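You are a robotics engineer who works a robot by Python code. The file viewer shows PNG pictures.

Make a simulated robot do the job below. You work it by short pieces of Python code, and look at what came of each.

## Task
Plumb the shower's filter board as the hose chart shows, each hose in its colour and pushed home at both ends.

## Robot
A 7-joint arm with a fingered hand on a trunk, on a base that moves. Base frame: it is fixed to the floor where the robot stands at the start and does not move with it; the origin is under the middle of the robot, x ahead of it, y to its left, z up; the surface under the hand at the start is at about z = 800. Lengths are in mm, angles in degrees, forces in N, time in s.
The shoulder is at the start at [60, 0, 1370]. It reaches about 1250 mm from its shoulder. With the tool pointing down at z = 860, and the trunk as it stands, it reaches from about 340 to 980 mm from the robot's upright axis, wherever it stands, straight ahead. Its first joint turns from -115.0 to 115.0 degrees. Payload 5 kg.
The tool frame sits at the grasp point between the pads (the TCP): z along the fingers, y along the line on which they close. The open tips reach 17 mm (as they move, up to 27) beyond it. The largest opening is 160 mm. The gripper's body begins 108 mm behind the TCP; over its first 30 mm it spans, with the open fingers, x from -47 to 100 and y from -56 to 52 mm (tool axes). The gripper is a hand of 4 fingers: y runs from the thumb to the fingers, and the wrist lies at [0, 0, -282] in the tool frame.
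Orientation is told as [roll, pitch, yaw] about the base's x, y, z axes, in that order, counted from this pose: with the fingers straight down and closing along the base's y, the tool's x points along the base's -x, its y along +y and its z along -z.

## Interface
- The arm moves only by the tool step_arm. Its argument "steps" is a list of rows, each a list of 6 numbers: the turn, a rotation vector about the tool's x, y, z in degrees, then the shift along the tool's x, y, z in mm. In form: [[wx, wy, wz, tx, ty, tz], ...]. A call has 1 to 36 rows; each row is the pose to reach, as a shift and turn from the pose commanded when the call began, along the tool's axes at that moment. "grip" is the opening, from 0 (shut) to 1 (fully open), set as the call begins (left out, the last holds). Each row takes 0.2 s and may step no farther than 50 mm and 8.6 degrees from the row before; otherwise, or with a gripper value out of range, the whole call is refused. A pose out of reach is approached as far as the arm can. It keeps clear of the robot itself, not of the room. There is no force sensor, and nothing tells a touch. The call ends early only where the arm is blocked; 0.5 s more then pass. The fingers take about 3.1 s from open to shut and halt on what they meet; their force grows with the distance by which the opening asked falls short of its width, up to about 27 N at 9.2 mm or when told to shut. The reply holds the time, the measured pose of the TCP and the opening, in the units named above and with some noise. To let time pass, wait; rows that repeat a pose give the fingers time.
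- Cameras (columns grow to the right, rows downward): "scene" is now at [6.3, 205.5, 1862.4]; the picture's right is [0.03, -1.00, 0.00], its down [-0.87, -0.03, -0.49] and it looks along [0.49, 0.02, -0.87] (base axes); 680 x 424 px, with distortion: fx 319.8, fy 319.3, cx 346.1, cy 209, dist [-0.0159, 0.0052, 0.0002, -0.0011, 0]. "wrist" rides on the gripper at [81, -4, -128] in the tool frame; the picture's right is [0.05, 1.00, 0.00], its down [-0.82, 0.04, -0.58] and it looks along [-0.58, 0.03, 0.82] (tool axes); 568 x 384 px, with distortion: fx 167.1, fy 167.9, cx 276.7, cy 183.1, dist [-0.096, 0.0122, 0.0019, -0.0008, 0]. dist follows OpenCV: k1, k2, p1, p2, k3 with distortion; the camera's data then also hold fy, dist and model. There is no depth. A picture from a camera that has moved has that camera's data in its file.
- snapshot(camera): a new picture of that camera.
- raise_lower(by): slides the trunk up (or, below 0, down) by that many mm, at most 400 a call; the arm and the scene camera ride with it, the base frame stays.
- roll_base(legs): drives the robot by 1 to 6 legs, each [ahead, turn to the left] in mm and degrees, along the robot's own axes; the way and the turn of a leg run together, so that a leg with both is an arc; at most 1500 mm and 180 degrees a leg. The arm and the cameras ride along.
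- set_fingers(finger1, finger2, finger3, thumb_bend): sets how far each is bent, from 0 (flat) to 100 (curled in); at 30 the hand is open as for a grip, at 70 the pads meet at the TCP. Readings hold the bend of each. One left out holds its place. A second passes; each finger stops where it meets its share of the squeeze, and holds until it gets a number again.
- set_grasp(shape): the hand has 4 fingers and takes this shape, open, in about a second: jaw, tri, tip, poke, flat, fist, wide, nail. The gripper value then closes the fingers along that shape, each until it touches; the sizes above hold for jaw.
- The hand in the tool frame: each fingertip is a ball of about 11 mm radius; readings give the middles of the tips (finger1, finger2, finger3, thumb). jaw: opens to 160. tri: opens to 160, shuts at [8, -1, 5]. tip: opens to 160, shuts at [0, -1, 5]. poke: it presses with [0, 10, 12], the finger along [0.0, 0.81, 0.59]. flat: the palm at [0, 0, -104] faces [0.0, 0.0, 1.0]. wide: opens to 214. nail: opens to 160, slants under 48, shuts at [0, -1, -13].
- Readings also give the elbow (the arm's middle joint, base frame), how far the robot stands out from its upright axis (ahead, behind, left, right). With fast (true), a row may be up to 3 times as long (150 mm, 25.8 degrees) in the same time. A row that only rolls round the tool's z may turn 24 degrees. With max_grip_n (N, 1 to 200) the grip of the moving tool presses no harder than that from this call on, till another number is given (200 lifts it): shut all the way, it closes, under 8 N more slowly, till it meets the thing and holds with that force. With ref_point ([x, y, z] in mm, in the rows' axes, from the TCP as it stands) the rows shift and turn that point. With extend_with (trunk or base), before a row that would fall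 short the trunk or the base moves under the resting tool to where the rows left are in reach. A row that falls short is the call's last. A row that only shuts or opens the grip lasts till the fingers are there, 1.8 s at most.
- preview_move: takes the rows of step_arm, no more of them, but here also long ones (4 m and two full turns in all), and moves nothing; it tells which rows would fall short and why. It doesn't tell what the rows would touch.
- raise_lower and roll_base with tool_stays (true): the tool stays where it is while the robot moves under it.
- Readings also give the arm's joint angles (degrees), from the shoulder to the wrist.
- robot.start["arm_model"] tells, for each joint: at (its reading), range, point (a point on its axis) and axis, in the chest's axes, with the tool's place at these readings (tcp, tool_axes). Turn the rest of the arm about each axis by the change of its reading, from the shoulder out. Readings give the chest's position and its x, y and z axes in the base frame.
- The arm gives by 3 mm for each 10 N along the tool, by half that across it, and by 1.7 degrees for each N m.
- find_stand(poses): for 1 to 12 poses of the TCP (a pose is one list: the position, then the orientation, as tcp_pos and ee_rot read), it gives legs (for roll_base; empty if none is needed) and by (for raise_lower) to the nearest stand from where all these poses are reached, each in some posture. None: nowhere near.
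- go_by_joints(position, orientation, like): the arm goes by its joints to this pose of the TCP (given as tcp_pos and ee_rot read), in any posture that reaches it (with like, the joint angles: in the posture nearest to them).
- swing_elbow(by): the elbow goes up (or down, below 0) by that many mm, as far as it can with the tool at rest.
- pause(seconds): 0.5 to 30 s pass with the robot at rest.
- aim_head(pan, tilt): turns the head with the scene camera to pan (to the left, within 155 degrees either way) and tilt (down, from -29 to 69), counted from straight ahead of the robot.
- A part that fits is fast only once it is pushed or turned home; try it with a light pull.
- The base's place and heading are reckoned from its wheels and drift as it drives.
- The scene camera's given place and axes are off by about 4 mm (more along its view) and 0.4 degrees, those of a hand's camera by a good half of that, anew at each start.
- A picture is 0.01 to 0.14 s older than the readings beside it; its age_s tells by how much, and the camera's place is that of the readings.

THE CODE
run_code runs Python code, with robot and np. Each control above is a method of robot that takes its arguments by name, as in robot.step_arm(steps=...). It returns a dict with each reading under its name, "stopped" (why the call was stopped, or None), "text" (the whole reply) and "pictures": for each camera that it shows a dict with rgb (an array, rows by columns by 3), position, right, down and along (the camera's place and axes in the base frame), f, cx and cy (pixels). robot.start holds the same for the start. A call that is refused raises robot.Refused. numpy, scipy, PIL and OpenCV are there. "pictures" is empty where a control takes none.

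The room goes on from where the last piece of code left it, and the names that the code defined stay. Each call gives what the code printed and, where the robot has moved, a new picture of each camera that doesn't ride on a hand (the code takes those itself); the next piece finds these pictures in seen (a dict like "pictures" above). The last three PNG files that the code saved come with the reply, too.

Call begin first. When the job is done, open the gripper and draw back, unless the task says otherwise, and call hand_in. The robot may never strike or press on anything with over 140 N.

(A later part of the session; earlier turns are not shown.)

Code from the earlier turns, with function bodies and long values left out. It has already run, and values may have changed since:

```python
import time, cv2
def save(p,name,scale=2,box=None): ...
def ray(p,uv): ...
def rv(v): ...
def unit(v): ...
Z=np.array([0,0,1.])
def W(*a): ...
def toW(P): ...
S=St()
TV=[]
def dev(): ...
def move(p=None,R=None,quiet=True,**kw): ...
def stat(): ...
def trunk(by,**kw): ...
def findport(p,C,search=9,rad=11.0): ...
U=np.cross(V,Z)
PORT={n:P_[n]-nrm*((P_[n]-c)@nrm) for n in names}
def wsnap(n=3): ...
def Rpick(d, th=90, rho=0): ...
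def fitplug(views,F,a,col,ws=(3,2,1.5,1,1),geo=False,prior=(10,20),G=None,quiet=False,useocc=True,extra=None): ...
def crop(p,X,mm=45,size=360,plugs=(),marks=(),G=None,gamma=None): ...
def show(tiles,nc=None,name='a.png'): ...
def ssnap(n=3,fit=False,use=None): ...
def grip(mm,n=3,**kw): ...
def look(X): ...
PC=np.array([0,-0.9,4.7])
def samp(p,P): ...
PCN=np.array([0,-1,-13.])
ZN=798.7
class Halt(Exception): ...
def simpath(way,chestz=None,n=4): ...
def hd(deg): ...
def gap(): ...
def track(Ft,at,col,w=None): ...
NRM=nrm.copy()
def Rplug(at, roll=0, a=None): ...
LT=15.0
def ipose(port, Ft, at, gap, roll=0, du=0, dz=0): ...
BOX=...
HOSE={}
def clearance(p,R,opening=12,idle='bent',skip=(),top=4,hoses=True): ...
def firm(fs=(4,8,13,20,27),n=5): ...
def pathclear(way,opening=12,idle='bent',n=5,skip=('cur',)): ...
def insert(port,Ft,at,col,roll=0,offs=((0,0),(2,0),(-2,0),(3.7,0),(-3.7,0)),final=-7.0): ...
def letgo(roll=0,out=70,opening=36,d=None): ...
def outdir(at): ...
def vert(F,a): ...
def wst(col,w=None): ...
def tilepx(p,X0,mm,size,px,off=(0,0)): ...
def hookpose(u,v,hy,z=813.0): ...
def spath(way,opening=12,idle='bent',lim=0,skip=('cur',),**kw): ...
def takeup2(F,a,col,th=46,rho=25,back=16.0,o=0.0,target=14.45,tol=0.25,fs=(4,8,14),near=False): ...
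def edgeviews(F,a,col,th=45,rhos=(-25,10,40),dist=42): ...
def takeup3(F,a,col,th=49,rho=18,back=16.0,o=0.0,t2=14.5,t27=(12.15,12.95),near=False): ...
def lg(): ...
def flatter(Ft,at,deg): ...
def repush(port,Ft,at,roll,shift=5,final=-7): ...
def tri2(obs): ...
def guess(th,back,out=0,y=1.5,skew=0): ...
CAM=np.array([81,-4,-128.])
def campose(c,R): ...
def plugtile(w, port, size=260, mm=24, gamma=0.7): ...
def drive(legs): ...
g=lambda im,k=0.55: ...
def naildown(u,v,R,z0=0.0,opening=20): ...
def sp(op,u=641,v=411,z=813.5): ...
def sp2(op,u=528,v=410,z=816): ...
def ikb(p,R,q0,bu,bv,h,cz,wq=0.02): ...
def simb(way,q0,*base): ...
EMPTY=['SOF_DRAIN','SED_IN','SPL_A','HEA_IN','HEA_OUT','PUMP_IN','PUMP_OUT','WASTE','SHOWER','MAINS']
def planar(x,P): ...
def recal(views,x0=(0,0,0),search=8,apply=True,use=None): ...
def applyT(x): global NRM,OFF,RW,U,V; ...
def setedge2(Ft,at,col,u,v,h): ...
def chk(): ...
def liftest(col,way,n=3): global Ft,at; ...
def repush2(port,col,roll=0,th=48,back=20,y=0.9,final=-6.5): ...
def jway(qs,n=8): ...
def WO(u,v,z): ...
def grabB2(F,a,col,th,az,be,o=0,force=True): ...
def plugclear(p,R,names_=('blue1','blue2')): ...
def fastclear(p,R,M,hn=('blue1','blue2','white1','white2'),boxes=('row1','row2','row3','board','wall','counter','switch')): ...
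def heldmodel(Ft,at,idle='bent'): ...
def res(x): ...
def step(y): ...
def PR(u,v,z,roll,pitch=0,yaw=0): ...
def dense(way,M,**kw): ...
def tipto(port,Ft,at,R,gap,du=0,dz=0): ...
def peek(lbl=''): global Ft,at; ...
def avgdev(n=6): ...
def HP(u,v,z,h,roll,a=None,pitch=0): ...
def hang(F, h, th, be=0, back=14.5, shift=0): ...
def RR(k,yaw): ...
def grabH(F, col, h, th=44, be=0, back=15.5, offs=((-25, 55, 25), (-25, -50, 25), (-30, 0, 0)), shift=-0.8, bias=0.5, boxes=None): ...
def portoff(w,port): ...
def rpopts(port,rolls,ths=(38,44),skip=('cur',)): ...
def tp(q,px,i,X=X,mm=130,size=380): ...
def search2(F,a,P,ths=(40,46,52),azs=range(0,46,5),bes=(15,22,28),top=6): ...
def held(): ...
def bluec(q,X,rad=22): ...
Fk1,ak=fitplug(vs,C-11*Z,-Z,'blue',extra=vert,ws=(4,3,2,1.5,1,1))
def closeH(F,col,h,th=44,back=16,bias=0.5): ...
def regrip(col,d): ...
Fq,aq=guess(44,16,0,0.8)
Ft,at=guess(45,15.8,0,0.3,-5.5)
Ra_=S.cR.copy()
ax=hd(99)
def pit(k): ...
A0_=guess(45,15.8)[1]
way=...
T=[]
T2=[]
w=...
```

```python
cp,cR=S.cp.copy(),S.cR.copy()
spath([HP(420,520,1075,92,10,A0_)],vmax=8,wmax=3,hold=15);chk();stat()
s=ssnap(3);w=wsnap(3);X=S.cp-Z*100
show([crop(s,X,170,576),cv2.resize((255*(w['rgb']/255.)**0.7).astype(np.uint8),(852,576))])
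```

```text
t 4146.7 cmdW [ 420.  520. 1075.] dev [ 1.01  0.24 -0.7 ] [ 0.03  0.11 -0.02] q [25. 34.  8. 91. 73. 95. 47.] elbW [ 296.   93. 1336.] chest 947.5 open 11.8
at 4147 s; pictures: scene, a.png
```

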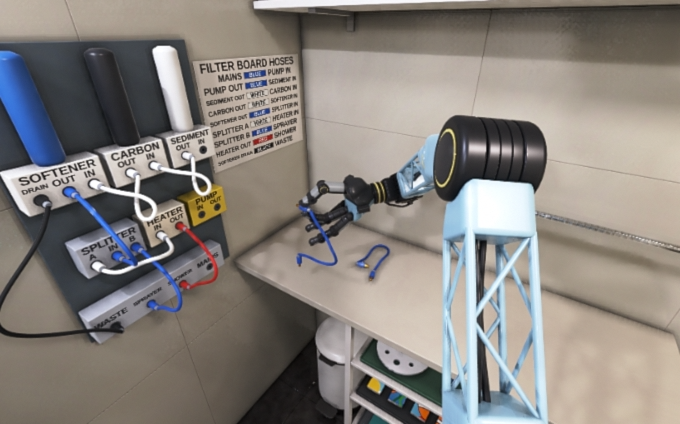

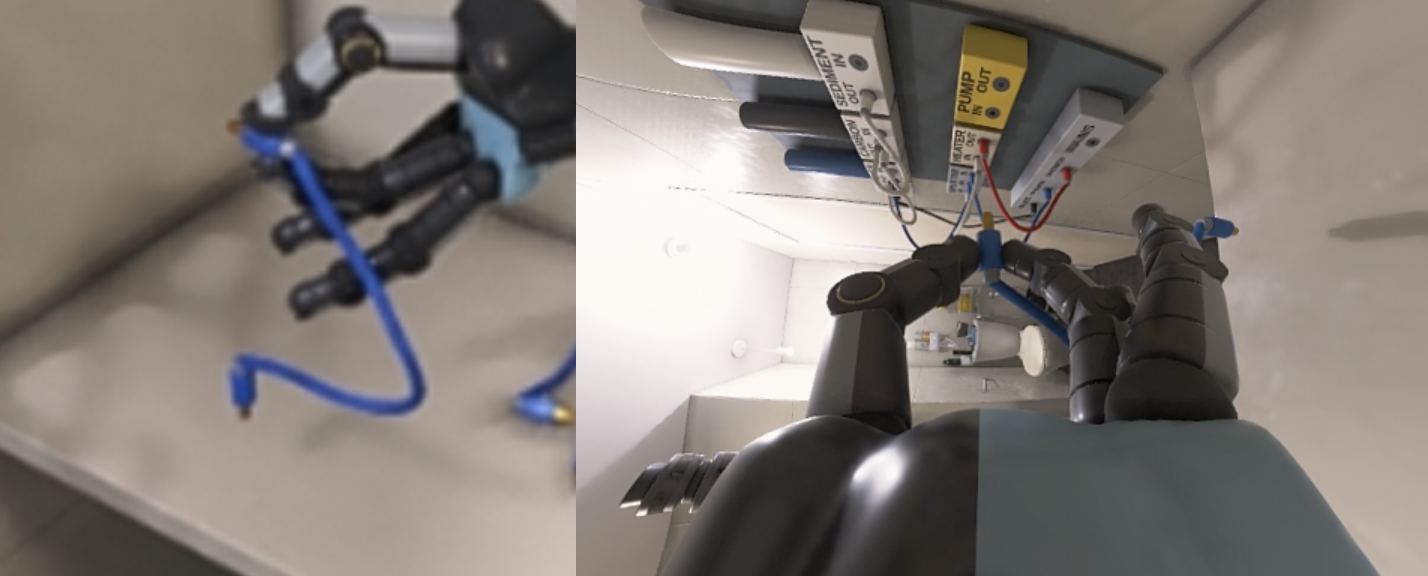

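```python
Cb=tri2([(s,tilepx(s,X,170,576,(241,385))),(w,(np.array([1217-576,227.]))/1.5)]);ball=S.cp+S.cR@(Ft-31*at)
Fb,ab=fitplug([w,s],Cb-11*Z,-Z,'blue',extra=vert,ws=(4,3,2,1.5,1))
print('top ball',toW(ball),'low ball rel',toW(Fb+31*Z-ball))
d=unit((Fb-ball)*[1,1,0]);n=np.cross(d,Z)
for px in ((290,150),(330,225),(385,305),(420,385),(400,410),(340,400),(280,370),(243,358)):
    r_=ray(s,tilepx(s,X,170,576,px));t_=((ball-s['position'])@n)/(r_@n);Q=s['position']+t_*r_-ball;print(round(Q@d),round(Q[2]),end=' | ')
```

```text
plug F [424.35 566.34 867.9 ] a [0.006, 0.003, -1.0] [(48, 0.11), (52, 0.19)] sd [0.16 0.17 0.4  0.48 0.49]
top ball [ 417.43  508.1  1072.78] low ball rel [   6.92   58.24 -173.87]
2 0 | -27 -37 | -67 -73 | -92 -116 | -77 -142 | -28 -160 | 23 -163 | 57 -170 |
at 4147 s; pictures: none, as the robot has not moved
```

```python
Ft,at=guess(45,15.8,0.2,0.3,-5.5);Ft[1]=-1.2;ROLL=25
for r_ in (15,25,35): print(r_,clearance(*ipose('MAINS',Ft,at,-1,r_),top=4))
rpopts('MAINS',(20,30),ths=(44,))
way=[(WO(295,560,1060),Rplug(at,20)),(WO(280,590,930),Rplug(at,ROLL)),ipose('MAINS',Ft,at,100,ROLL,du=10,dz=5)]
print(dense(way,heldmodel(Ft,at),hn=('red','white2')));look(WO(250,740,900))
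spath(way,vmax=8,wmax=3,hold=3);chk();stat();ws_=[wsnap(4)]
spath([ipose('MAINS',Ft,at,50,ROLL)],vmax=6,hold=4);ws_.append(wsnap(4))
spath([ipose('MAINS',Ft,at,LT+7,ROLL)],vmax=5,hold=4);chk();w=wsnap(5);ws_.append(w)
for q in ws_: portoff(q,'MAINS')
F_,a_,t=track(Ft,at,'blue',w);print(wst('blue',w)[0]);s=ssnap(4,True,EMPTY)
Fw=S.cp+S.cR@Ft;aw=S.cR@at
show([crop(w,Fw,40,450,[(Fw,aw)],[PORT['MAINS']],gamma=0.6),crop(s,Fw,50,450,[(Fw,aw)],[PORT['MAINS']],gamma=0.7),crop(s,Fw-Z*80,200,450)]);stat()
```

```text
15 [('th/row3', 0), ('f2/row3', 4), ('f1/counter', 37), ('f1/row3', 41)]
25 [('th/row3', 0), ('f2/row3', 4), ('f1/counter', 33), ('f1/row3', 37)]
35 [('th/row3', 0), ('f2/row3', 4), ('f1/counter', 32), ('f1/row3', 36)]
44 20 [('th/row3', 7), ('f2/row3', 7), ('f1/counter', 21), ('f1/row3', 40), ('f1/wall', 44)]
44 30 [('th/row3', 7), ('f2/row3', 7), ('f1/counter', 12), ('f1/row3', 37), ('f1/board', 42)]
[[106. 159.]
 [ 70.  47.]
 [ 63.  27.]]
t 4158.1 cmdW [266.02 645.4  886.42] dev [-0.38 -0.38 -1.32] [0.05 0.14 0.04] q [ 10.  38.  11. 104.  79.  63.  28.] elbW [ 264.  174. 1317.] chest 947.4 open 11.8
MAINS [-1.8 -0.   0.6] rms 0.10 ell 0.02 rad 11.2 view [-0.65  0.68 -0.34]
MAINS [-2.7  0.  -0.1] rms 0.10 ell 0.06 rad 11.2 view [-0.74  0.56 -0.38]
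MAINS [-3.3 -0.  -0.4] rms 0.21 ell 0.25 rad 11.2 view [-0.8   0.44 -0.42]
t 4163.8 F [12.1 -1.1 11.8] th 41.5 skew -5.7 tip [273.7 142.2] rear [276.8 188.2] gap 11.3
12.0
fitcam 3 rms 0.036 [-0.17 -0.03  0.03  0.02  0.02 -0.11]
t 4163.8 cmdW [256.02 723.4  881.66] dev [ 1.18 -0.25 -0.36] [0.05 0.14 0.04] q [ 6. 43. 12. 95. 79. 60. 33.] elbW [ 267.  216. 1286.] chest 947.4 open 11.8
at 4166 s; pictures: scene, a.png
```

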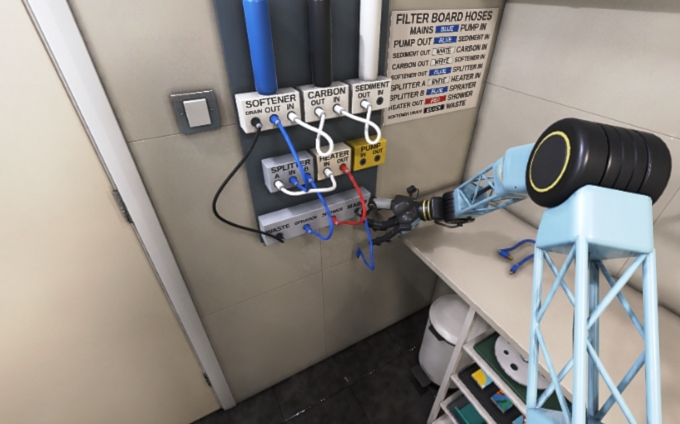

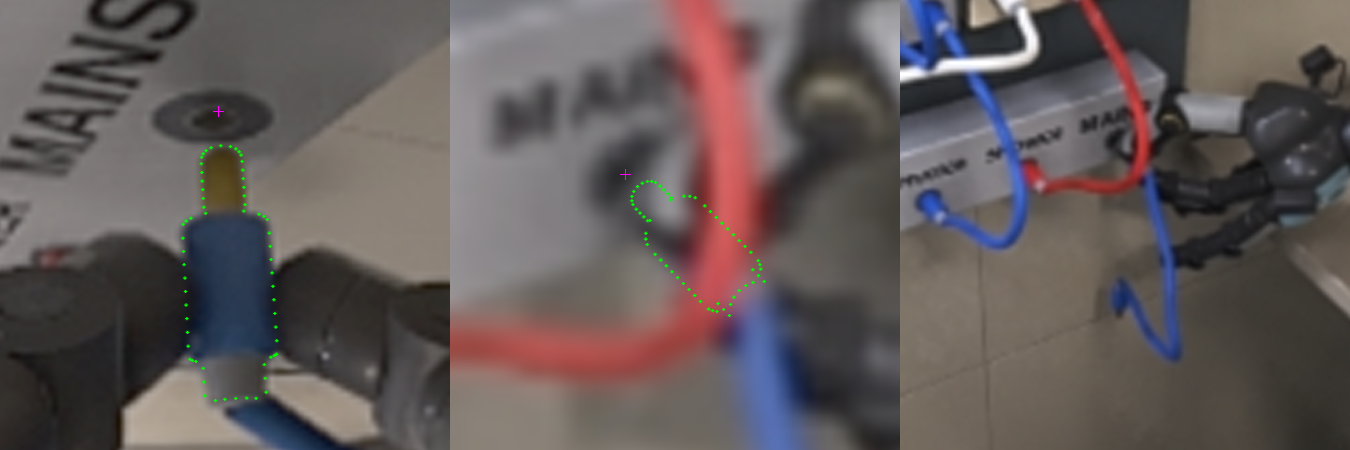

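```python
dP=W(-0.2,-1.6,1.4);PORT['MAINS']=PORT['MAINS']+dP
Ft,at=guess(45,15.6,0.0,0.3,-3.5);Ft[1]=-1.35
o=insert('MAINS',Ft,at,'blue',20);stat()
T=repush2('MAINS','blue',roll=20,th=44,y=0.5)
letgo(20,out=56,opening=32,d=unit(W(0.8,-0.3,0.5)));stat()
w2=wsnap(4);EMPTY[:]=[n for n in EMPTY if n!='MAINS'];PORT['MAINS']=PORT['MAINS']-dP
s=ssnap(2);show(T+[plugtile(w2,n,300) for n in ('MAINS','SHOWER')]+[crop(s,WO(250,730,800),200,300)]);save(w2,'b.png',2)
```

```text
try (0, 0) [-0.7 -1.   1.8]
lag [0.5 1.9 3.7 4.3 3.8 5.1 6.4] rot [-0.15  0.05  0.52] open 12.6
pull lag -2.0
t 4179.4 cmdW [256.09 744.74 882.03] dev [-0.02 -0.93 -1.23] [-0.08 -0.02  0.02] q [ 6. 46. 13. 91. 80. 63. 34.] elbW [ 279.  231. 1261.] chest 947.4 open 12.3
('th/row3', 3) [('th/row3', 9), ('f2/row3', 9), ('f1/counter', 35)]
open [16.3, 14.8, 14.7, 13.8, 13.7]
waist 14.5 lag [1.8, 3.5, 2.8, 3.3] pull -3.3 14.0
t 4202.3 cmdW [301.36 717.53 910.07] dev [-1.89 -1.13  1.63] [0.1  0.93 0.24] q [11. 46. 14. 90. 79. 68. 33.] elbW [ 300.  209. 1266.] chest 947.5 open 32.0
at 4202 s; pictures: scene, a.png, b.png
```

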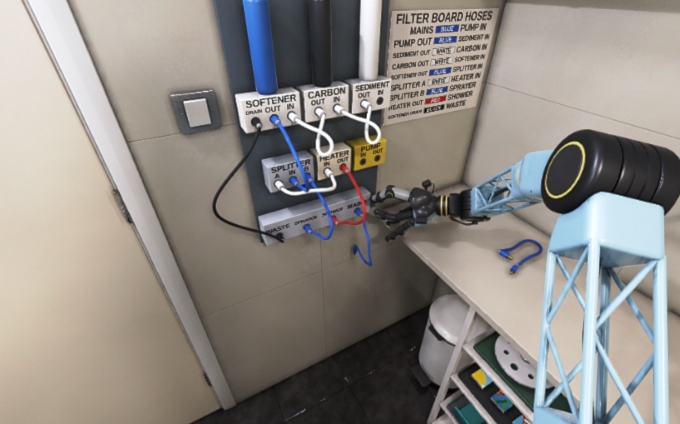

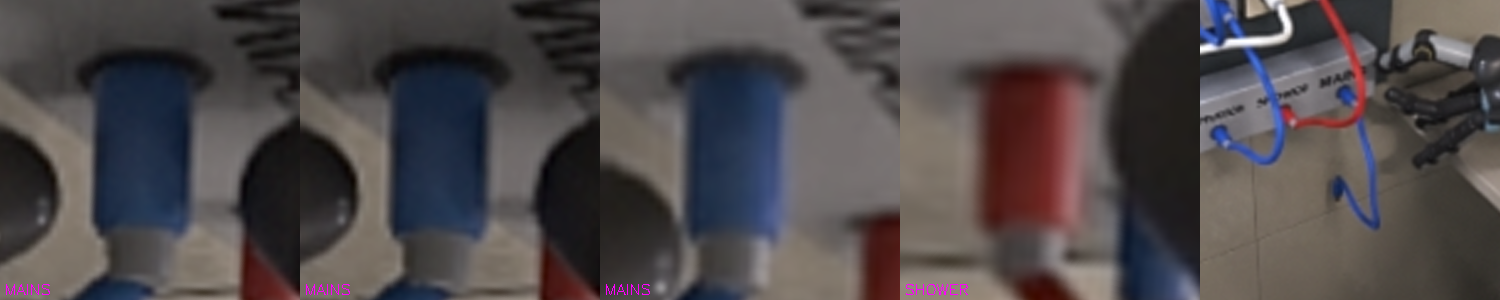

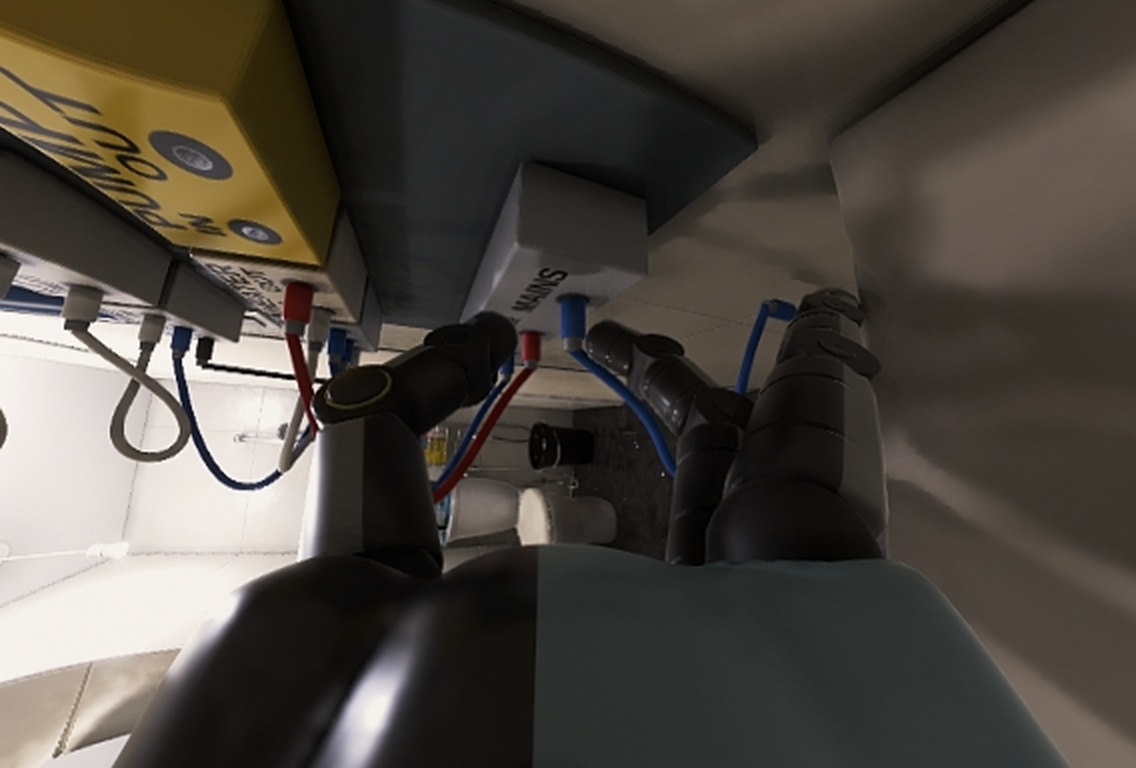

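```python
move(S.cp+W(-3,-5,45),None,vmax=10,hold=4);stat();print(S.r['bend'])
def depth(views,port,col):
    # port ring and plug outline fitted in the same views -> protrusion of the sleeve's front face
    o=[]
    for w in views:
        f=findport(w,PORT[port],search=5,rad=11.4)
        F,a=fitplug([w],PORT[port],NRM,col,ws=(2,1.5,1,1),prior=(1.0,0.3),quiet=True)
        o.append((None if f is None else toW(f['X']-PORT[port]).round(1),toW(F-PORT[port]).round(1)))
    return o
spath([(WO(330,715,945),Rplug(guess(52,16)[1],8))],34,'flat',vmax=10,hold=5,lim=5);w=wsnap(6)
show([plugtile(w,n,500,gamma=0.55) for n in ('MAINS','SHOWER','HEA_OUT')])
```

```text
t 4204.7 cmdW [298.36 712.53 955.07] dev [ 0.53  0.78 -1.57] [-0.01  0.09 -0.13] q [10. 42. 13. 91. 79. 69. 36.] elbW [ 278.  197. 1293.] chest 947.4 open 32.0
[2.0, 62.0, 2.0, 62.0]
at 4207 s; pictures: scene, a.png
```

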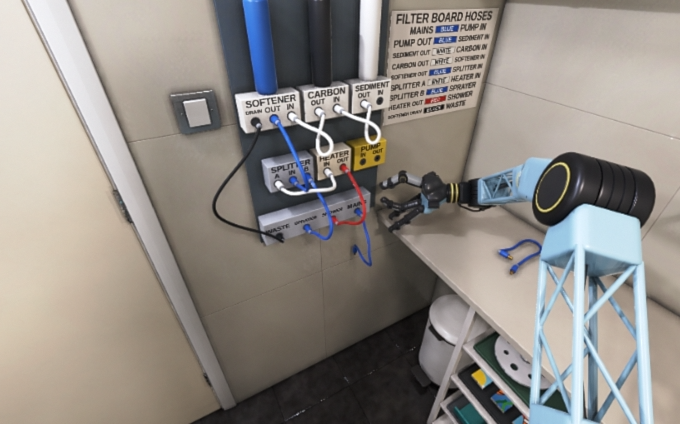

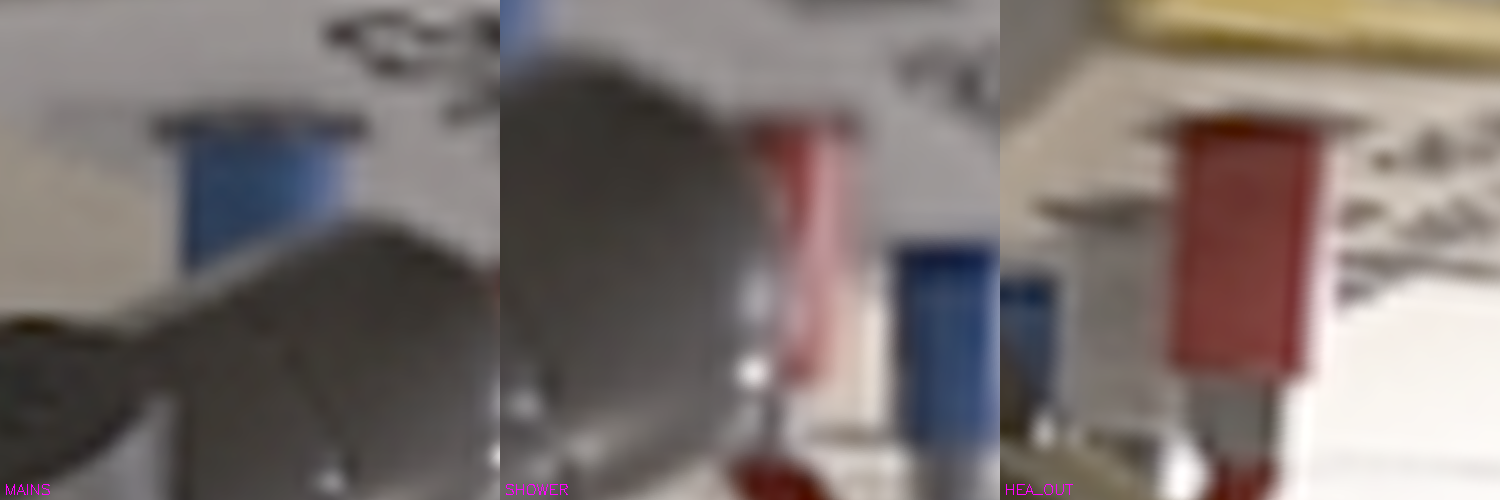

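```python
Rv=Rplug(guess(78,16)[1],8);p=WO(330,685,945);print(clearance(p,Rv,34,'flat',top=3),toW(p+Rv@CAM))
spath([(p,Rv)],34,'flat',vmax=10,hold=5,lim=5);w=wsnap(8)
def sleeve(w,port,col,plot=None):
    # visible length from the ring's plane to the sleeve's rear end, along the plug's axis (mm)
    C=PORT[port];vw=unit(C-w['position']);e=unit(np.cross(NRM,vw));ss=np.arange(-8,36,0.1)
    def prof(ks): return np.mean([samp(w,C-ss[:,None]*NRM+k*e) for k in ks],0)
    ring=prof((-10.4,-9.8,9.8,10.4)).mean(1);m=(ss>-4)&(ss<4);v=np.clip(np.median(ring[(ss>-8)&(ss<-3)])-ring,0,None)*m;v=np.clip(v-0.4*v.max(),0,None);s0=(v*ss).sum()/v.sum()
    return s0
show([plugtile(w,n,500,gamma=0.55) for n in ('MAINS','SHOWER','HEA_OUT')])
```

```text
[('f1/counter', 14), ('f3/counter', 15), ('cam/wall', 52)] [471.81 746.4  968.9 ]
at 4210 s; pictures: scene, a.png
```

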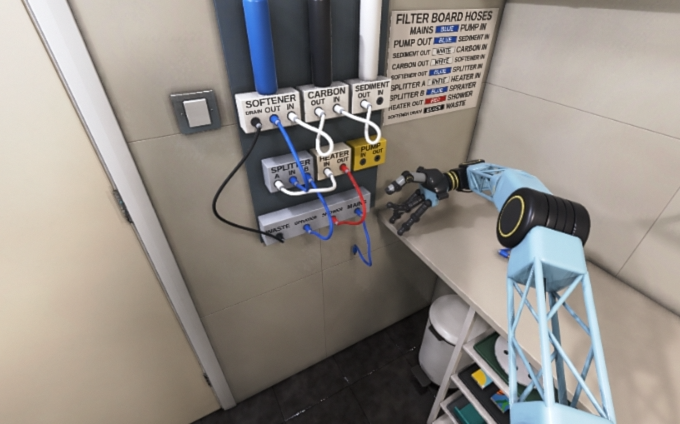

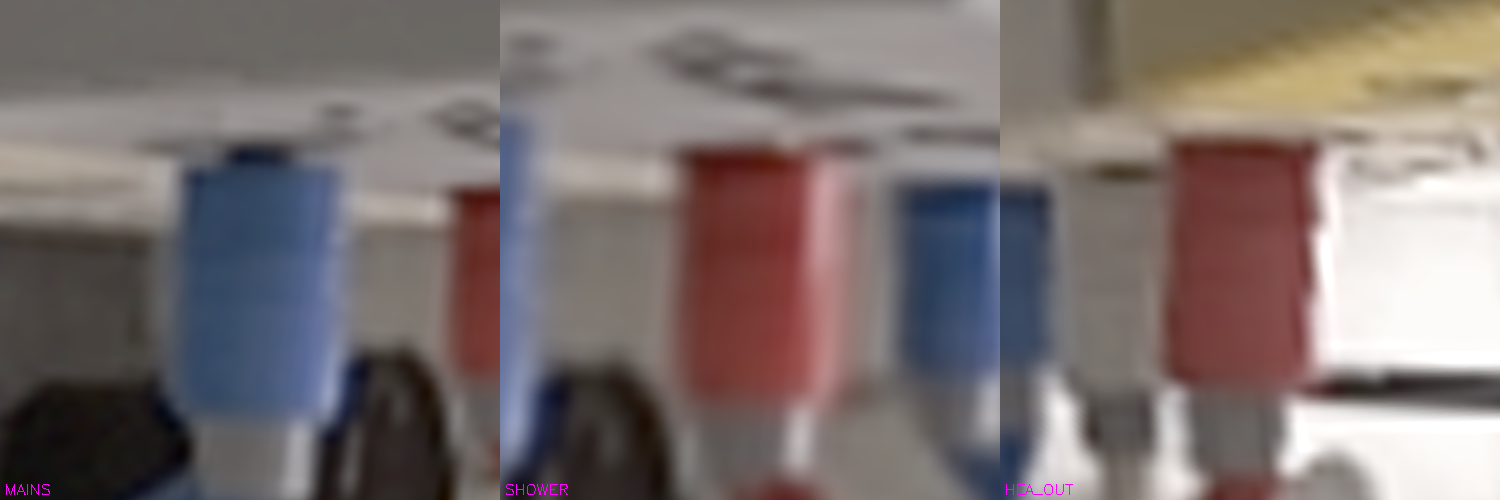

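```python
def shoulderpush(port,col,roll,th=44,back=27.0,d=np.zeros(3),steps=(-2,-4,-5.5,-7),lim=7,y=0.5):
    Fg,ag=guess(th,back,0,y);p,R=ipose(port,Fg,ag,0,roll);p=p+d;side=rv(-NRM*roll)@U
    way=[(p+side*45-NRM*15,R),(p+side*12-NRM*3,R),(p,R)];print(pathclear(way,27,'flat'),clearance(p-NRM*steps[-1],R,12,'bent',skip=('cur',),top=3))
    grip(27,2,max_grip_n=200);spath(way[:1],27,'flat',vmax=10,wmax=4,hold=0,lim=3);spath(way[1:],27,'flat',vmax=5,hold=3,lim=3);w0=wsnap(4);b=-dev()[0]@NRM
    grip(17,2);grip(0,7,max_grip_n=2);firm(n=3);l=[round(float(-dev()[0]@NRM-b),1)]
    for g in steps:
        move(p-NRM*g,R,vmax=3);l.append(round(float(-dev()[0]@NRM-b),1))
        if l[-1]>lim: break
    w1=wsnap(3);print('lag',l,S.open,toW(dev()[0]))
    move(p-NRM*0.5,R,vmax=3);grip(27,5,max_grip_n=200);move(p,R,hold=3);w2=wsnap(4)
    return [plugtile(w,port,300,gamma=0.55) for w in (w0,w1,w2)]
T=shoulderpush('MAINS','blue',20,d=W(-0.2,-1,1.2));show(T)
```

```text
('f1/counter', -13) [('th/row3', 8), ('f2/row3', 8), ('f1/counter', 35)]
Traceback (most recent call last):
  File "code356", line 12, in <module>
    T=shoulderpush('MAINS','blue',20,d=W(-0.2,-1,1.2));show(T)
  File "code356", line 4, in shoulderpush
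    grip(27,2,max_grip_n=200);spath(way[:1],27,'flat',vmax=10,wmax=4,hold=0,lim=3);spath(way[1:],27,'flat',vmax=5,hold=3,lim=3);w0=wsnap(4);b=-dev()[0]@NRM
                              ~~~~~^^^^^^^^^^^^^^^^^^^^^^^^^^^^^^^^^^^^^^^^^^^^^^^
  File "code150", line 9, in spath
    if worst[1]<lim: raise Halt('too close %s'%(worst,))
                     ^^^^^^^^^^^^^^^^^^^^^^^^^^^^^^^^^^^
Halt: too close ('f1/counter', -13)
at 4210 s; pictures: scene
```

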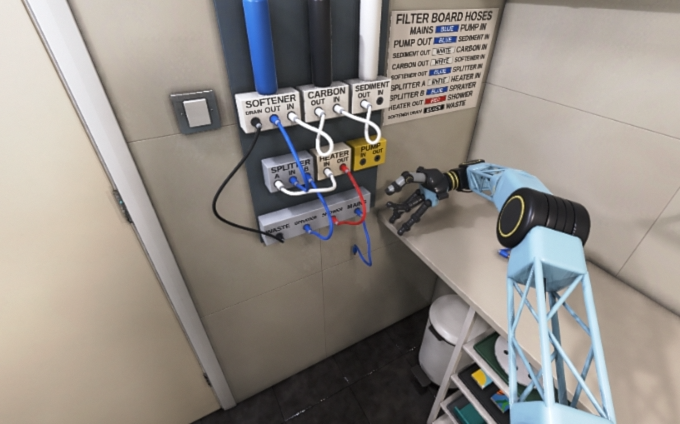

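```python
def shoulderpush(port,col,roll,th=44,back=26.5,d=np.zeros(3),steps=(-2,-4,-5.5,-7),lim=7,y=0.5,pre=(),app=45):
    Fg,ag=guess(th,back,0,y);p,R=ipose(port,Fg,ag,0,roll);p=p+d;side=rv(-NRM*roll)@U
    way=[(q,R) for q in pre]+[(p+side*app-NRM*8,R),(p+side*12-NRM*2,R),(p,R)];print(pathclear(way,27,'flat'),clearance(p-NRM*steps[-1],R,12,'bent',skip=('cur',),top=3))
    grip(27,2,max_grip_n=200);spath(way[:-2],27,'flat',vmax=10,wmax=4,hold=0,lim=3);spath(way[-2:],27,'flat',vmax=5,hold=3,lim=3);w0=wsnap(4);b=-dev()[0]@NRM
    grip(17,2);grip(0,7,max_grip_n=2);firm(n=3);l=[round(float(-dev()[0]@NRM-b),1)]
    for g in steps:
        move(p-NRM*g,R,vmax=3);l.append(round(float(-dev()[0]@NRM-b),1))
        if l[-1]>lim: break
    w1=wsnap(3);print('lag',l,S.open,toW(dev()[0]))
    move(p-NRM*0.5,R,vmax=3);grip(27,5,max_grip_n=200);move(p,R,hold=3);w2=wsnap(4)
    return [plugtile(w,port,300,gamma=0.55) for w in (w0,w1,w2)]
T=shoulderpush('MAINS','blue',12,d=W(-0.2,-1,1.2),pre=[WO(288,715,945)],app=30);show(T)
```

```text
('f1/counter', 2) [('th/row3', 7), ('f2/row3', 8), ('f1/counter', 36)]
Traceback (most recent call last):
  File "code357", line 12, in <module>
    T=shoulderpush('MAINS','blue',12,d=W(-0.2,-1,1.2),pre=[WO(288,715,945)],app=30);show(T)
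  File "code357", line 4, in shoulderpush
    grip(27,2,max_grip_n=200);spath(way[:-2],27,'flat',vmax=10,wmax=4,hold=0,lim=3);spath(way[-2:],27,'flat',vmax=5,hold=3,lim=3);w0=wsnap(4);b=-dev()[0]@NRM
                              ~~~~~^^^^^^^^^^^^^^^^^^^^^^^^^^^^^^^^^^^^^^^^^^^^^^^^
  File "code150", line 9, in spath
    if worst[1]<lim: raise Halt('too close %s'%(worst,))
                     ^^^^^^^^^^^^^^^^^^^^^^^^^^^^^^^^^^^
Halt: too close ('f1/counter', 2)
at 4211 s; pictures: scene
```

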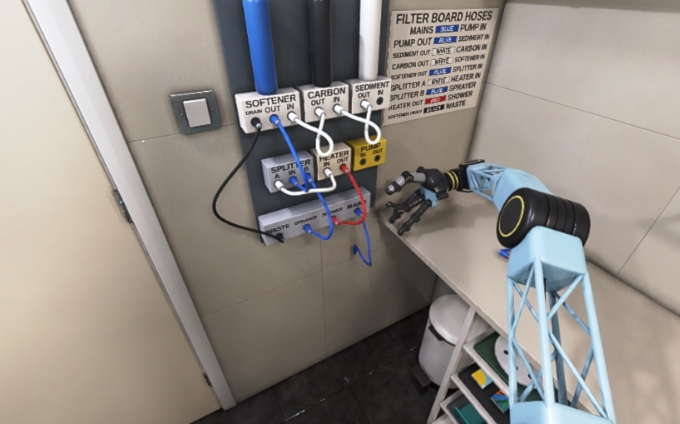

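```python
T=shoulderpush('MAINS','blue',4,d=W(-0.2,-1,1.2),pre=[WO(284,715,945)],app=28);show(T)
```

```text
('f1/counter', 6) [('th/row3', 7), ('f2/row3', 8), ('wrist/counter', 32)]
open [14.9, 13.1, 12.5, 12.4, 12.0]
lag [0.2, 2.0, 4.3, 3.2, 4.5] 12.4 [ 0.4  -4.06 -0.19]
at 4232 s; pictures: scene, a.png
```

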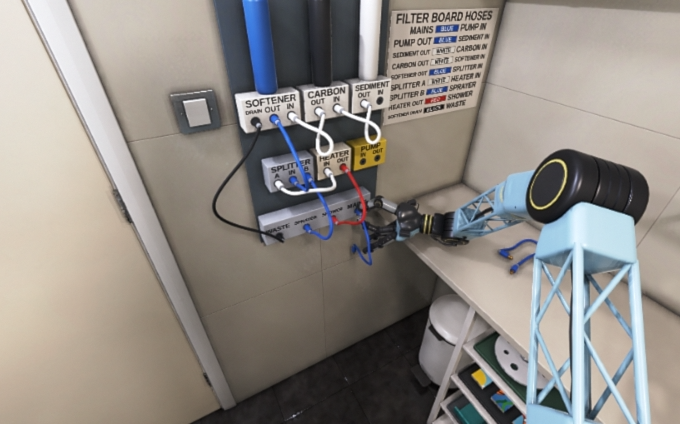

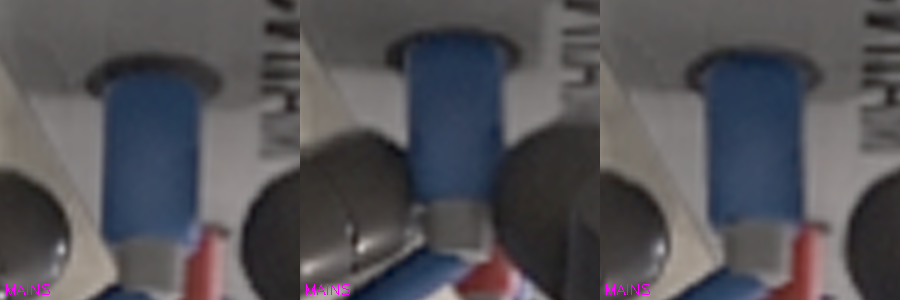

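```python
side=rv(-NRM*4)@U
spath([(S.cp+side*28-NRM*6,None),(WO(288,715,945),None)],27,'flat',vmax=8,hold=0,lim=2)
Rv=Rplug(guess(76,16)[1],3);GV=[]
for u,v,z in ((300,688,960),(272,690,985),(285,690,1125),(315,690,1150),(320,690,1290)):
    p=WO(u,v,z);print(clearance(p,Rv,27,'flat',top=2),toW(p+Rv@CAM).round())
    spath([(p,Rv)],27,'flat',vmax=15,hold=5,lim=5);GV.append(wsnap(8))
stat()
show([plugtile(GV[k],n,380,gamma=0.55) for k,n in ((0,'MAINS'),(0,'SHOWER'),(0,'SPRAYER'),(1,'HEA_OUT'),(1,'HEA_IN'),(2,'HEA_IN'),(2,'SPL_B'),(3,'SED_OUT'),(3,'CAR_IN'),(3,'CAR_OUT'),(4,'CAR_IN'),(4,'CAR_OUT'))],4)
```

```text
[('f1/row3', 43), ('f1/counter', 44)] [445. 744. 972.]
[('f1/row3', 28), ('cam/wall', 52)] [417. 746. 997.]
[('f1/row2', 31), ('th/white2', 46)] [ 430.  746. 1137.]
[('f1/row2', 27), ('cam/wall', 52)] [ 460.  746. 1162.]
[('f1/row1', 35), ('cam/wall', 52)] [ 465.  746. 1302.]
t 4249.0 cmdW [ 321.7   698.86 1290.  ] dev [-1.26 -1.22 -2.  ] [-0.13 -0.1  -0.01] q [  4.  63.  23.  12.  73. 114. 105.] elbW [ 314.  298. 1139.] chest 946.8 open 28.2
at 4249 s; pictures: scene, a.png
```

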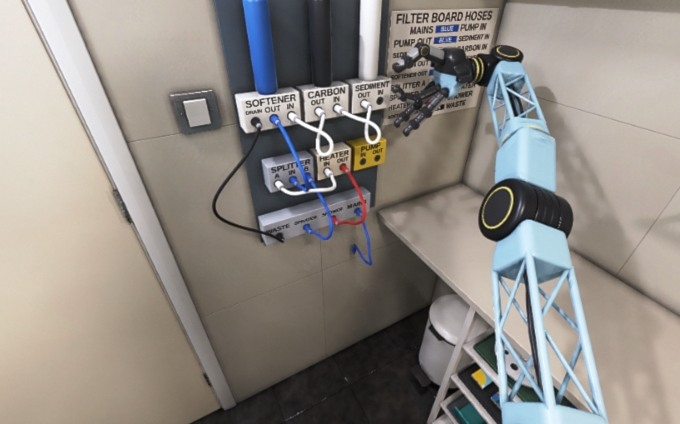

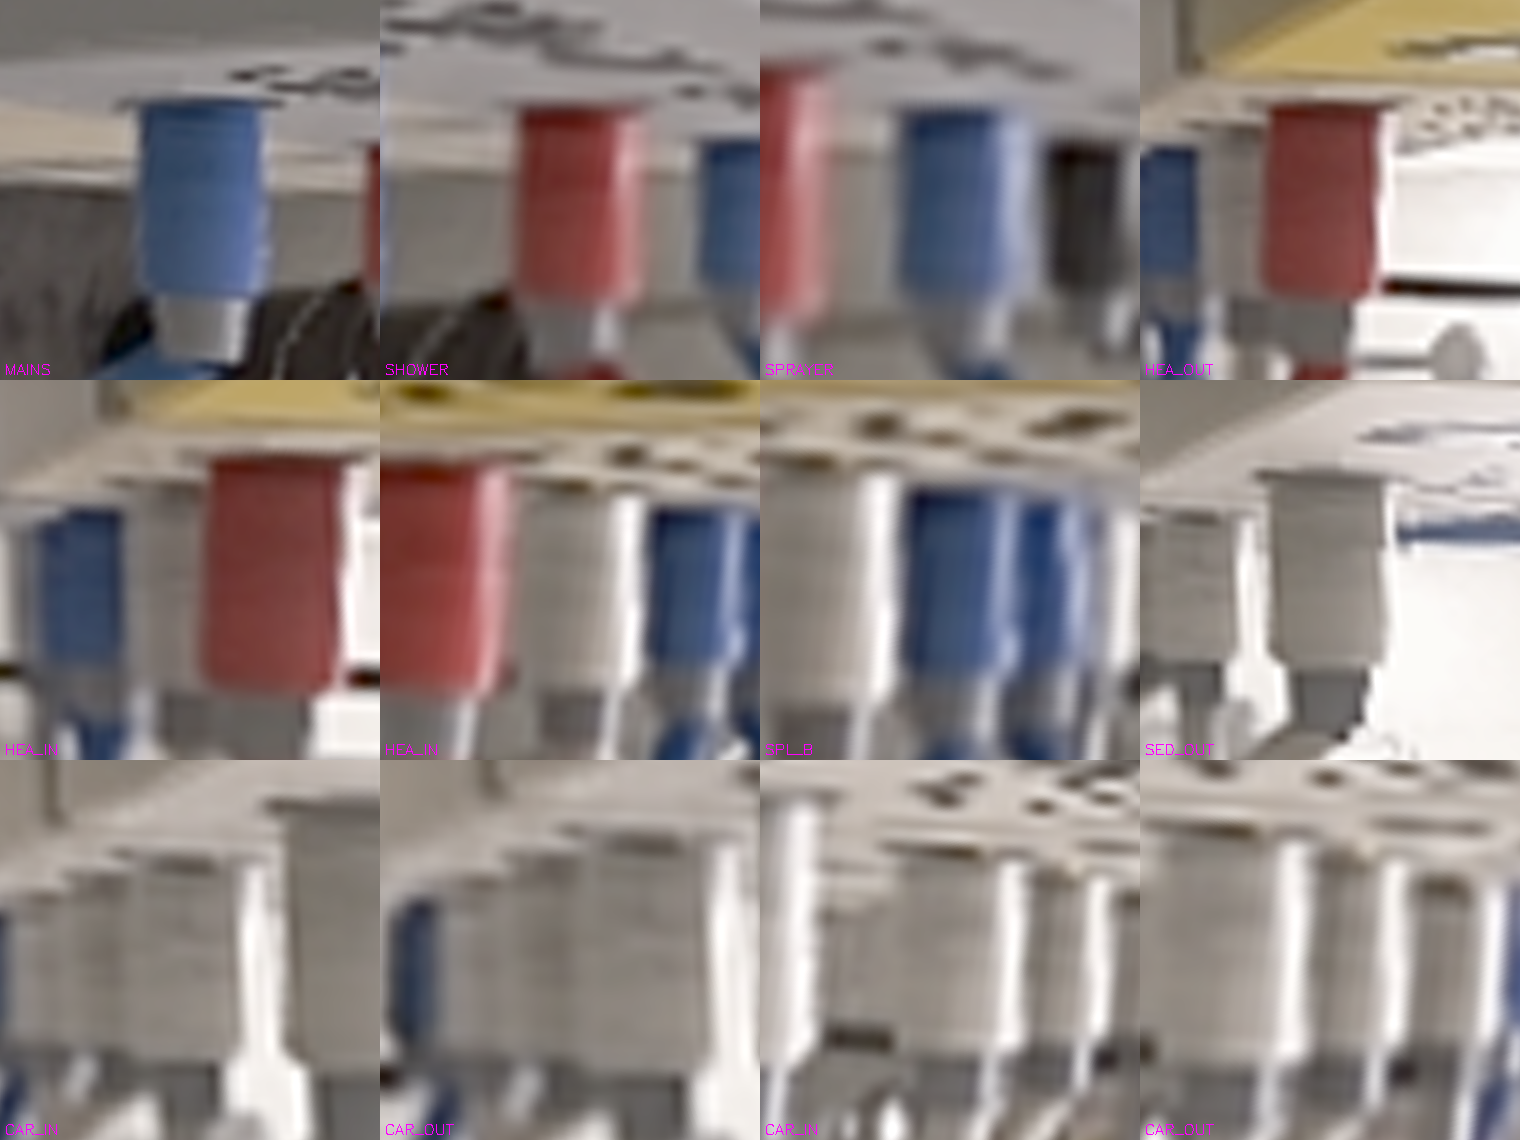

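```python
spath([(WO(320,600,1290),Rplug(guess(50,16)[1],30))],27,'flat',vmax=15,hold=0,lim=5);stat()
spath([(WO(300,560,1200),Rplug(guess(60,16)[1],70))],27,'flat',vmax=15,hold=0,lim=5);stat()
trunk(300);stat()
Rt=Rpick(hd(90));way=[(WO(260,560,1340),Rt),(WO(200,650,1278),Rt)];simpath(way);print(pathclear(way,27,'flat'))
spath(way,27,'flat',vmax=20,hold=5,lim=8);TV=[wsnap(8)];stat()
for u in (110,20):
    print(clearance(WO(u,650,1278),Rt,27,'flat',top=2));spath([(WO(u,650,1278),Rt)],27,'flat',vmax=15,hold=5,lim=8);TV.append(wsnap(8));stat()
show([plugtile(TV[k],n,380,gamma=0.7) for k,n in ((0,'SED_OUT'),(0,'CAR_IN'),(1,'CAR_IN'),(1,'CAR_OUT'),(1,'SOF_IN'),(2,'SOF_IN'),(2,'SOF_OUT'),(2,'SOF_DRAIN'))],4);save(TV[1],'b.png',2)
```

```text
t 4251.2 cmdW [ 321.7   608.86 1290.  ] dev [ 0.46  0.76 -0.6 ] [-0.19  0.07 -0.07] q [17. 22. 13. 73. 63. 87. 66.] elbW [ 191.   86. 1391.] chest 946.4 open 28.2
t 4253.4 cmdW [ 301.7   568.86 1200.  ] dev [0.55 1.05 0.6 ] [-0.05  0.25  0.22] q [ 8. 12. 10. 83. 32. 73. 52.] elbW [ 114.   54. 1425.] chest 946.4 open 28.2
t 4257.3 cmdW [ 301.7   568.86 1500.  ] dev [-0.38  0.39 -0.8 ] [-0.15  0.27  0.12] q [ 8. 12. 10. 83. 32. 73. 52.] elbW [ 113.   54. 1726.] chest 1246.0 open 28.2
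[ 262.  569. 1340.] [-9. 21. 10. 85. -4. 75. 71.] 0.0 elb [ 111.  138. 1699.] wr [ 262.  569. 1622.]
[ 202.  659. 1278.] [-17.  30.  10.  78.  -5.  72.  79.] 0.0 elb [ 111.  216. 1657.] wr [ 202.  659. 1560.]
('cam/cans', 5)
Traceback (most recent call last):
  File "code360", line 5, in <module>
    spath(way,27,'flat',vmax=20,hold=5,lim=8);TV=[wsnap(8)];stat()
    ~~~~~^^^^^^^^^^^^^^^^^^^^^^^^^^^^^^^^^^^^
  File "code150", line 9, in spath
    if worst[1]<lim: raise Halt('too close %s'%(worst,))
                     ^^^^^^^^^^^^^^^^^^^^^^^^^^^^^^^^^^^
Halt: too close ('cam/cans', 5)
at 4257 s; pictures: scene
```

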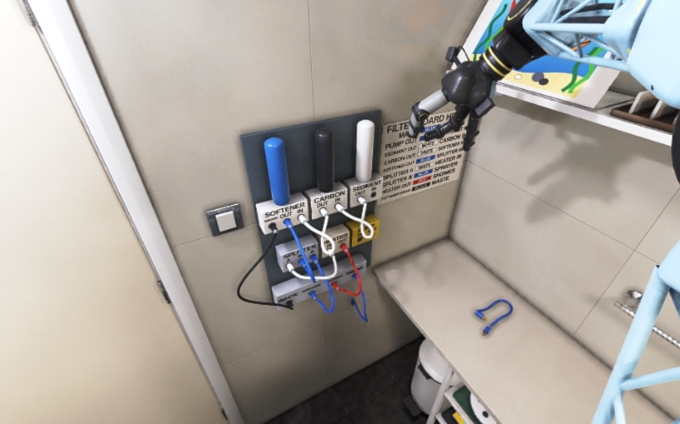

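```python
Rt=Rpick(hd(90),82);way=[(WO(260,560,1340),Rt),(WO(200,656,1272),Rt)];print(pathclear(way,27,'flat'),toW(way[1][0]+Rt@CAM))
spath(way,27,'flat',vmax=20,hold=5,lim=8);TV=[wsnap(8)];stat()
for u in (110,20):
    print(clearance(WO(u,656,1272),Rt,27,'flat',top=2));spath([(WO(u,656,1272),Rt)],27,'flat',vmax=15,hold=5,lim=8);TV.append(wsnap(8));stat()
show([plugtile(TV[k],n,380,gamma=0.9) for k,n in ((0,'SED_OUT'),(0,'CAR_IN'),(1,'CAR_IN'),(1,'CAR_OUT'),(1,'SOF_IN'),(2,'SOF_IN'),(2,'SOF_OUT'),(2,'SOF_DRAIN'))],4);save(TV[1],'b.png',2)
```

```text
('cam/cans', 18) [ 197.7   727.26 1410.03]
t 4262.0 cmdW [ 201.7   664.86 1272.  ] dev [1.22 0.42 0.1 ] [ 0.1  -0.   -0.09] q [-16.  26.  10.  85.  -3.  61.  77.] elbW [ 107.  190. 1676.] chest 1246.0 open 28.2
[('cam/cans', 18), ('th/white1', 45)]
t 4264.9 cmdW [ 111.7   664.86 1272.  ] dev [-0.72 -0.17  1.2 ] [ 0.1  -0.   -0.09] q [-22.  24.  11.  88.  -4.  60.  85.] elbW [  72.  184. 1683.] chest 1246.0 open 28.2
[('cam/cans', 18), ('f2/blue1', 51)]
t 4267.6 cmdW [  21.7   664.86 1272.  ] dev [-0.15 -0.38  1.  ] [ 0.1  -0.   -0.09] q [-29.  24.  11.  89.  -5.  60.  93.] elbW [  43.  183. 1688.] chest 1246.0 open 28.2
at 4268 s; pictures: scene, a.png, b.png
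```

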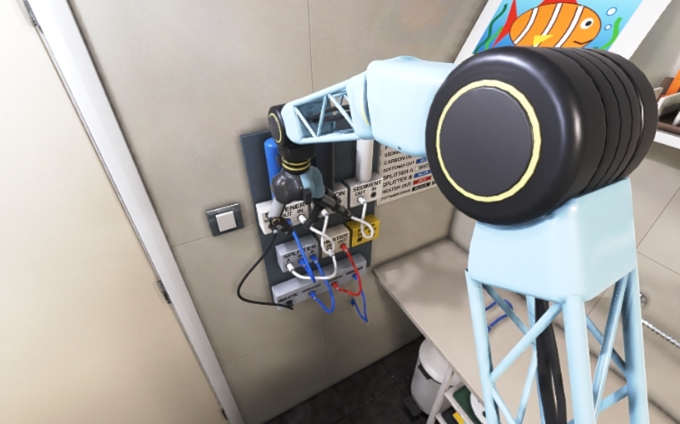

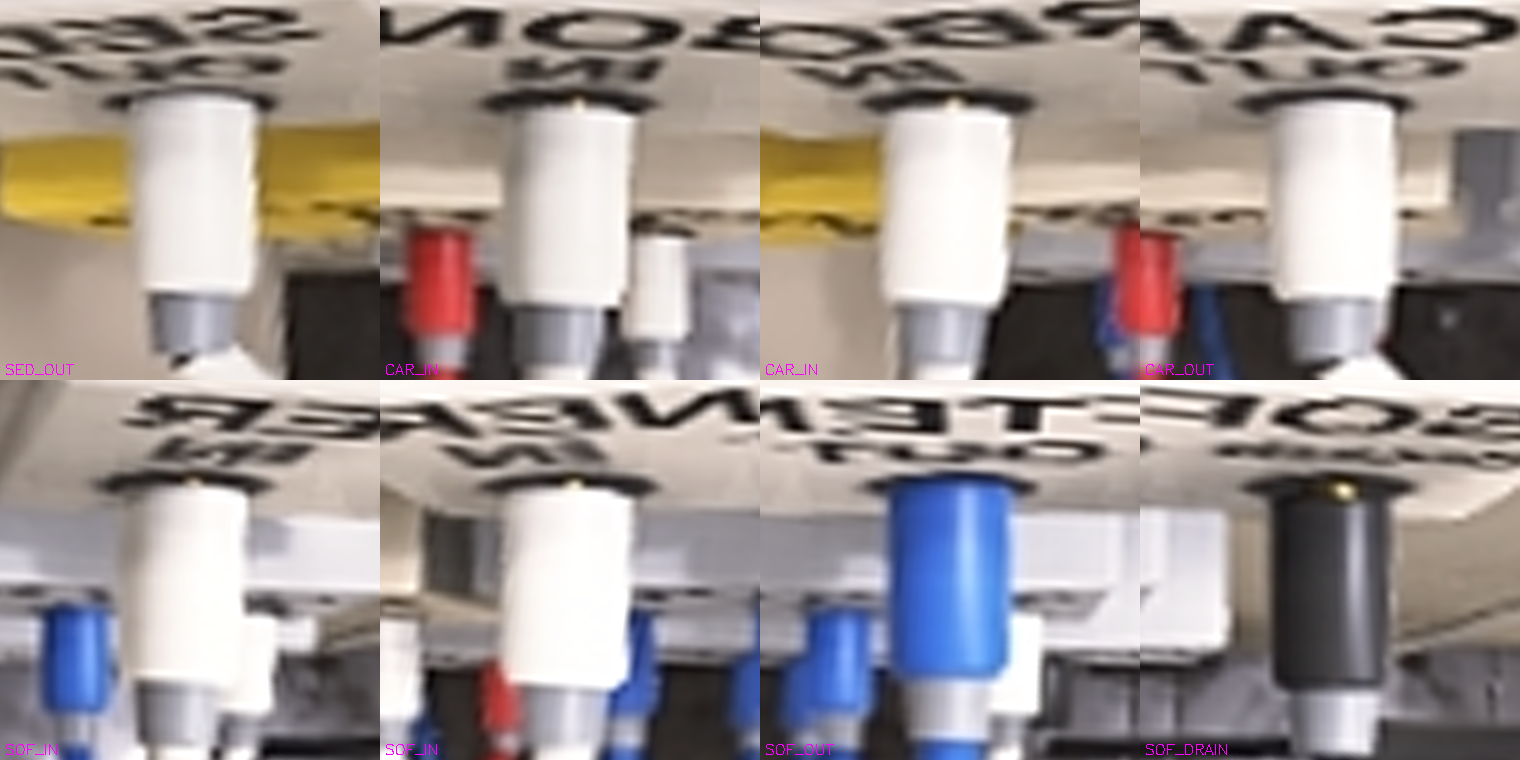

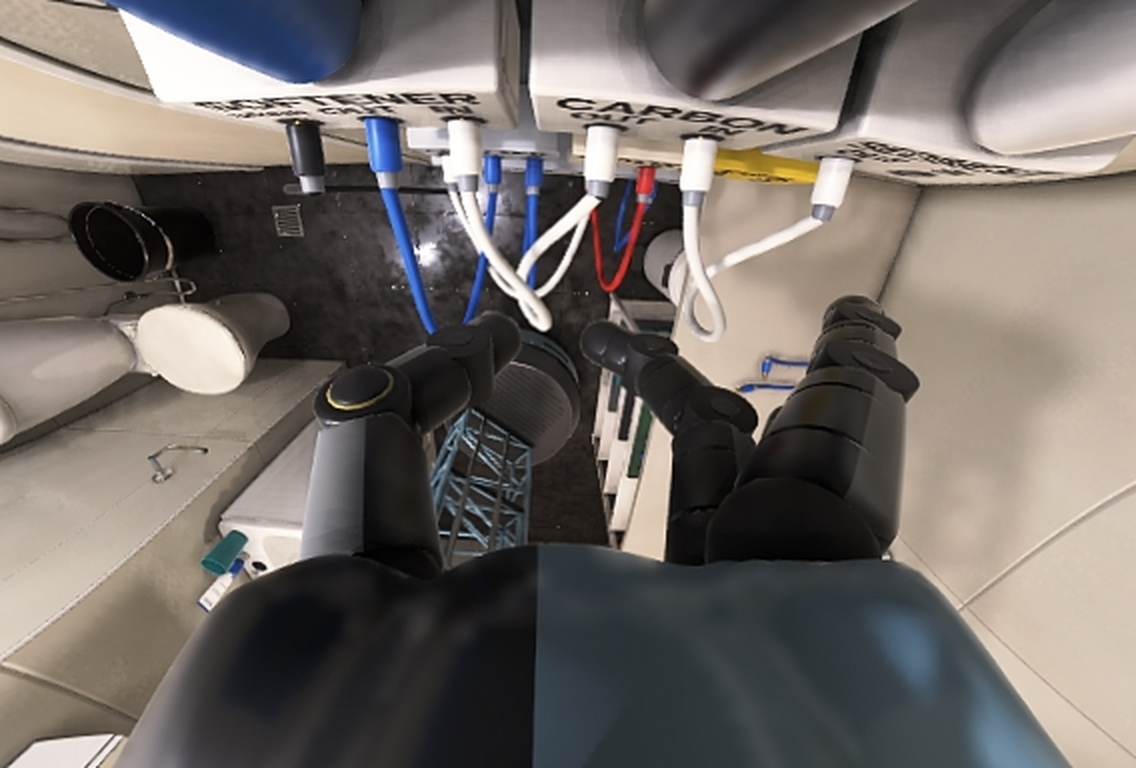

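```python
import inspect
print(PC,PCN,ZN,CAM,LT)
for k,v in BOX.items(): print(k,np.round(v[0]),np.round(v[1]))
for k,v in HOSE.items(): print(k,len(v[0]),toW(v[0])[::max(1,len(v[0])//8)].round().tolist())
```

```text
[ 0.  -0.9  4.7] [  0.  -1. -13.] 798.7 [  81.   -4. -128.] 15.0
row1 [ -50.  764. 1198.] [ 345.  839. 1273.]
row2 [ -12.  764. 1028.] [ 345.  839. 1103.]
row3 [-48. 764. 858.] [301. 839. 933.]
board [-60. 812. 835.] [ 352.  909. 1500.]
wall [-1998.   821.  -100.] [2002.  909. 2500.]
cans [  -6.  769. 1273.] [ 317.  839. 1470.]
counter [ 370. -381.  770.] [802. 839. 800.]
backwall [  794. -1991.     0.] [ 902.  909. 2500.]
switch [-198.  804. 1190.] [ -83.  839. 1300.]
shelf [  597. -1391.  1505.] [ 802.  839. 2300.]
bar [ 717. -421. 1052.] [ 802.  199. 1090.]
rack [ 380. -221.    0.] [802. 374. 770.]
floor [-1998. -1991.  -100.] [2002. 2009.    0.]
blue1 63 [[22.0, 731.0, 1220.0], [23.0, 691.0, 1209.0], [26.0, 652.0, 1191.0], [30.0, 619.0, 1165.0], [37.0, 606.0, 1125.0], [43.0, 624.0, 1089.0], [47.0, 662.0, 1069.0], [50.0, 702.0, 1057.0], [22.0, 752.0, 1221.0]]
blue2 63 [[91.0, 732.0, 1050.0], [90.0, 691.0, 1038.0], [89.0, 653.0, 1021.0], [87.0, 620.0, 995.0], [84.0, 606.0, 955.0], [81.0, 625.0, 918.0], [79.0, 663.0, 898.0], [78.0, 703.0, 886.0], [91.0, 753.0, 1051.0]]
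white1 51 [[64.0, 731.0, 1221.0], [77.0, 699.0, 1212.0], [99.0, 672.0, 1204.0], [107.0, 644.0, 1182.0], [90.0, 658.0, 1158.0], [96.0, 691.0, 1176.0], [112.0, 712.0, 1197.0], [133.0, 731.0, 1220.0], [133.0, 752.0, 1220.0]]
white2 51 [[183.0, 731.0, 1220.0], [199.0, 699.0, 1212.0], [220.0, 671.0, 1203.0], [230.0, 644.0, 1181.0], [213.0, 658.0, 1158.0], [223.0, 691.0, 1177.0], [239.0, 713.0, 1198.0], [263.0, 731.0, 1220.0], [263.0, 752.0, 1220.0]]
white3 53 [[10.0, 732.0, 1051.0], [20.0, 697.0, 1051.0], [34.0, 664.0, 1051.0], [57.0, 636.0, 1051.0], [93.0, 631.0, 1051.0], [121.0, 653.0, 1050.0], [137.0, 686.0, 1050.0], [148.0, 720.0, 1050.0], [10.0, 736.0, 1051.0]]
red 64 [[201.0, 732.0, 1050.0], [199.0, 685.0, 1038.0], [195.0, 641.0, 1019.0], [188.0, 608.0, 985.0], [178.0, 611.0, 939.0], [171.0, 647.0, 908.0], [168.0, 692.0, 890.0], [201.0, 761.0, 1050.0]]
at 4268 s; pictures: none, as the robot has not moved
```

```python
s=ssnap(3);w=wsnap(3)
from PIL import Image
Image.fromarray(cv2.resize(s['rgb'].astype(np.uint8),None,fx=2,fy=2,interpolation=cv2.INTER_CUBIC)).save('s.png')
Image.fromarray(cv2.resize(w['rgb'].astype(np.uint8),None,fx=2,fy=2,interpolation=cv2.INTER_CUBIC)).save('w.png')
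stat();print(S.r['robot x, y, heading'])
```

```text
t 4267.6 cmdW [  21.7   664.86 1272.  ] dev [-0.15 -0.38  1.  ] [ 0.1  -0.   -0.09] q [-29.  24.  11.  89.  -5.  60.  93.] elbW [  43.  183. 1688.] chest 1246.0 open 28.2
[-56.9, -87.2, 31.8]
at 4268 s; pictures: s.png, w.png
```

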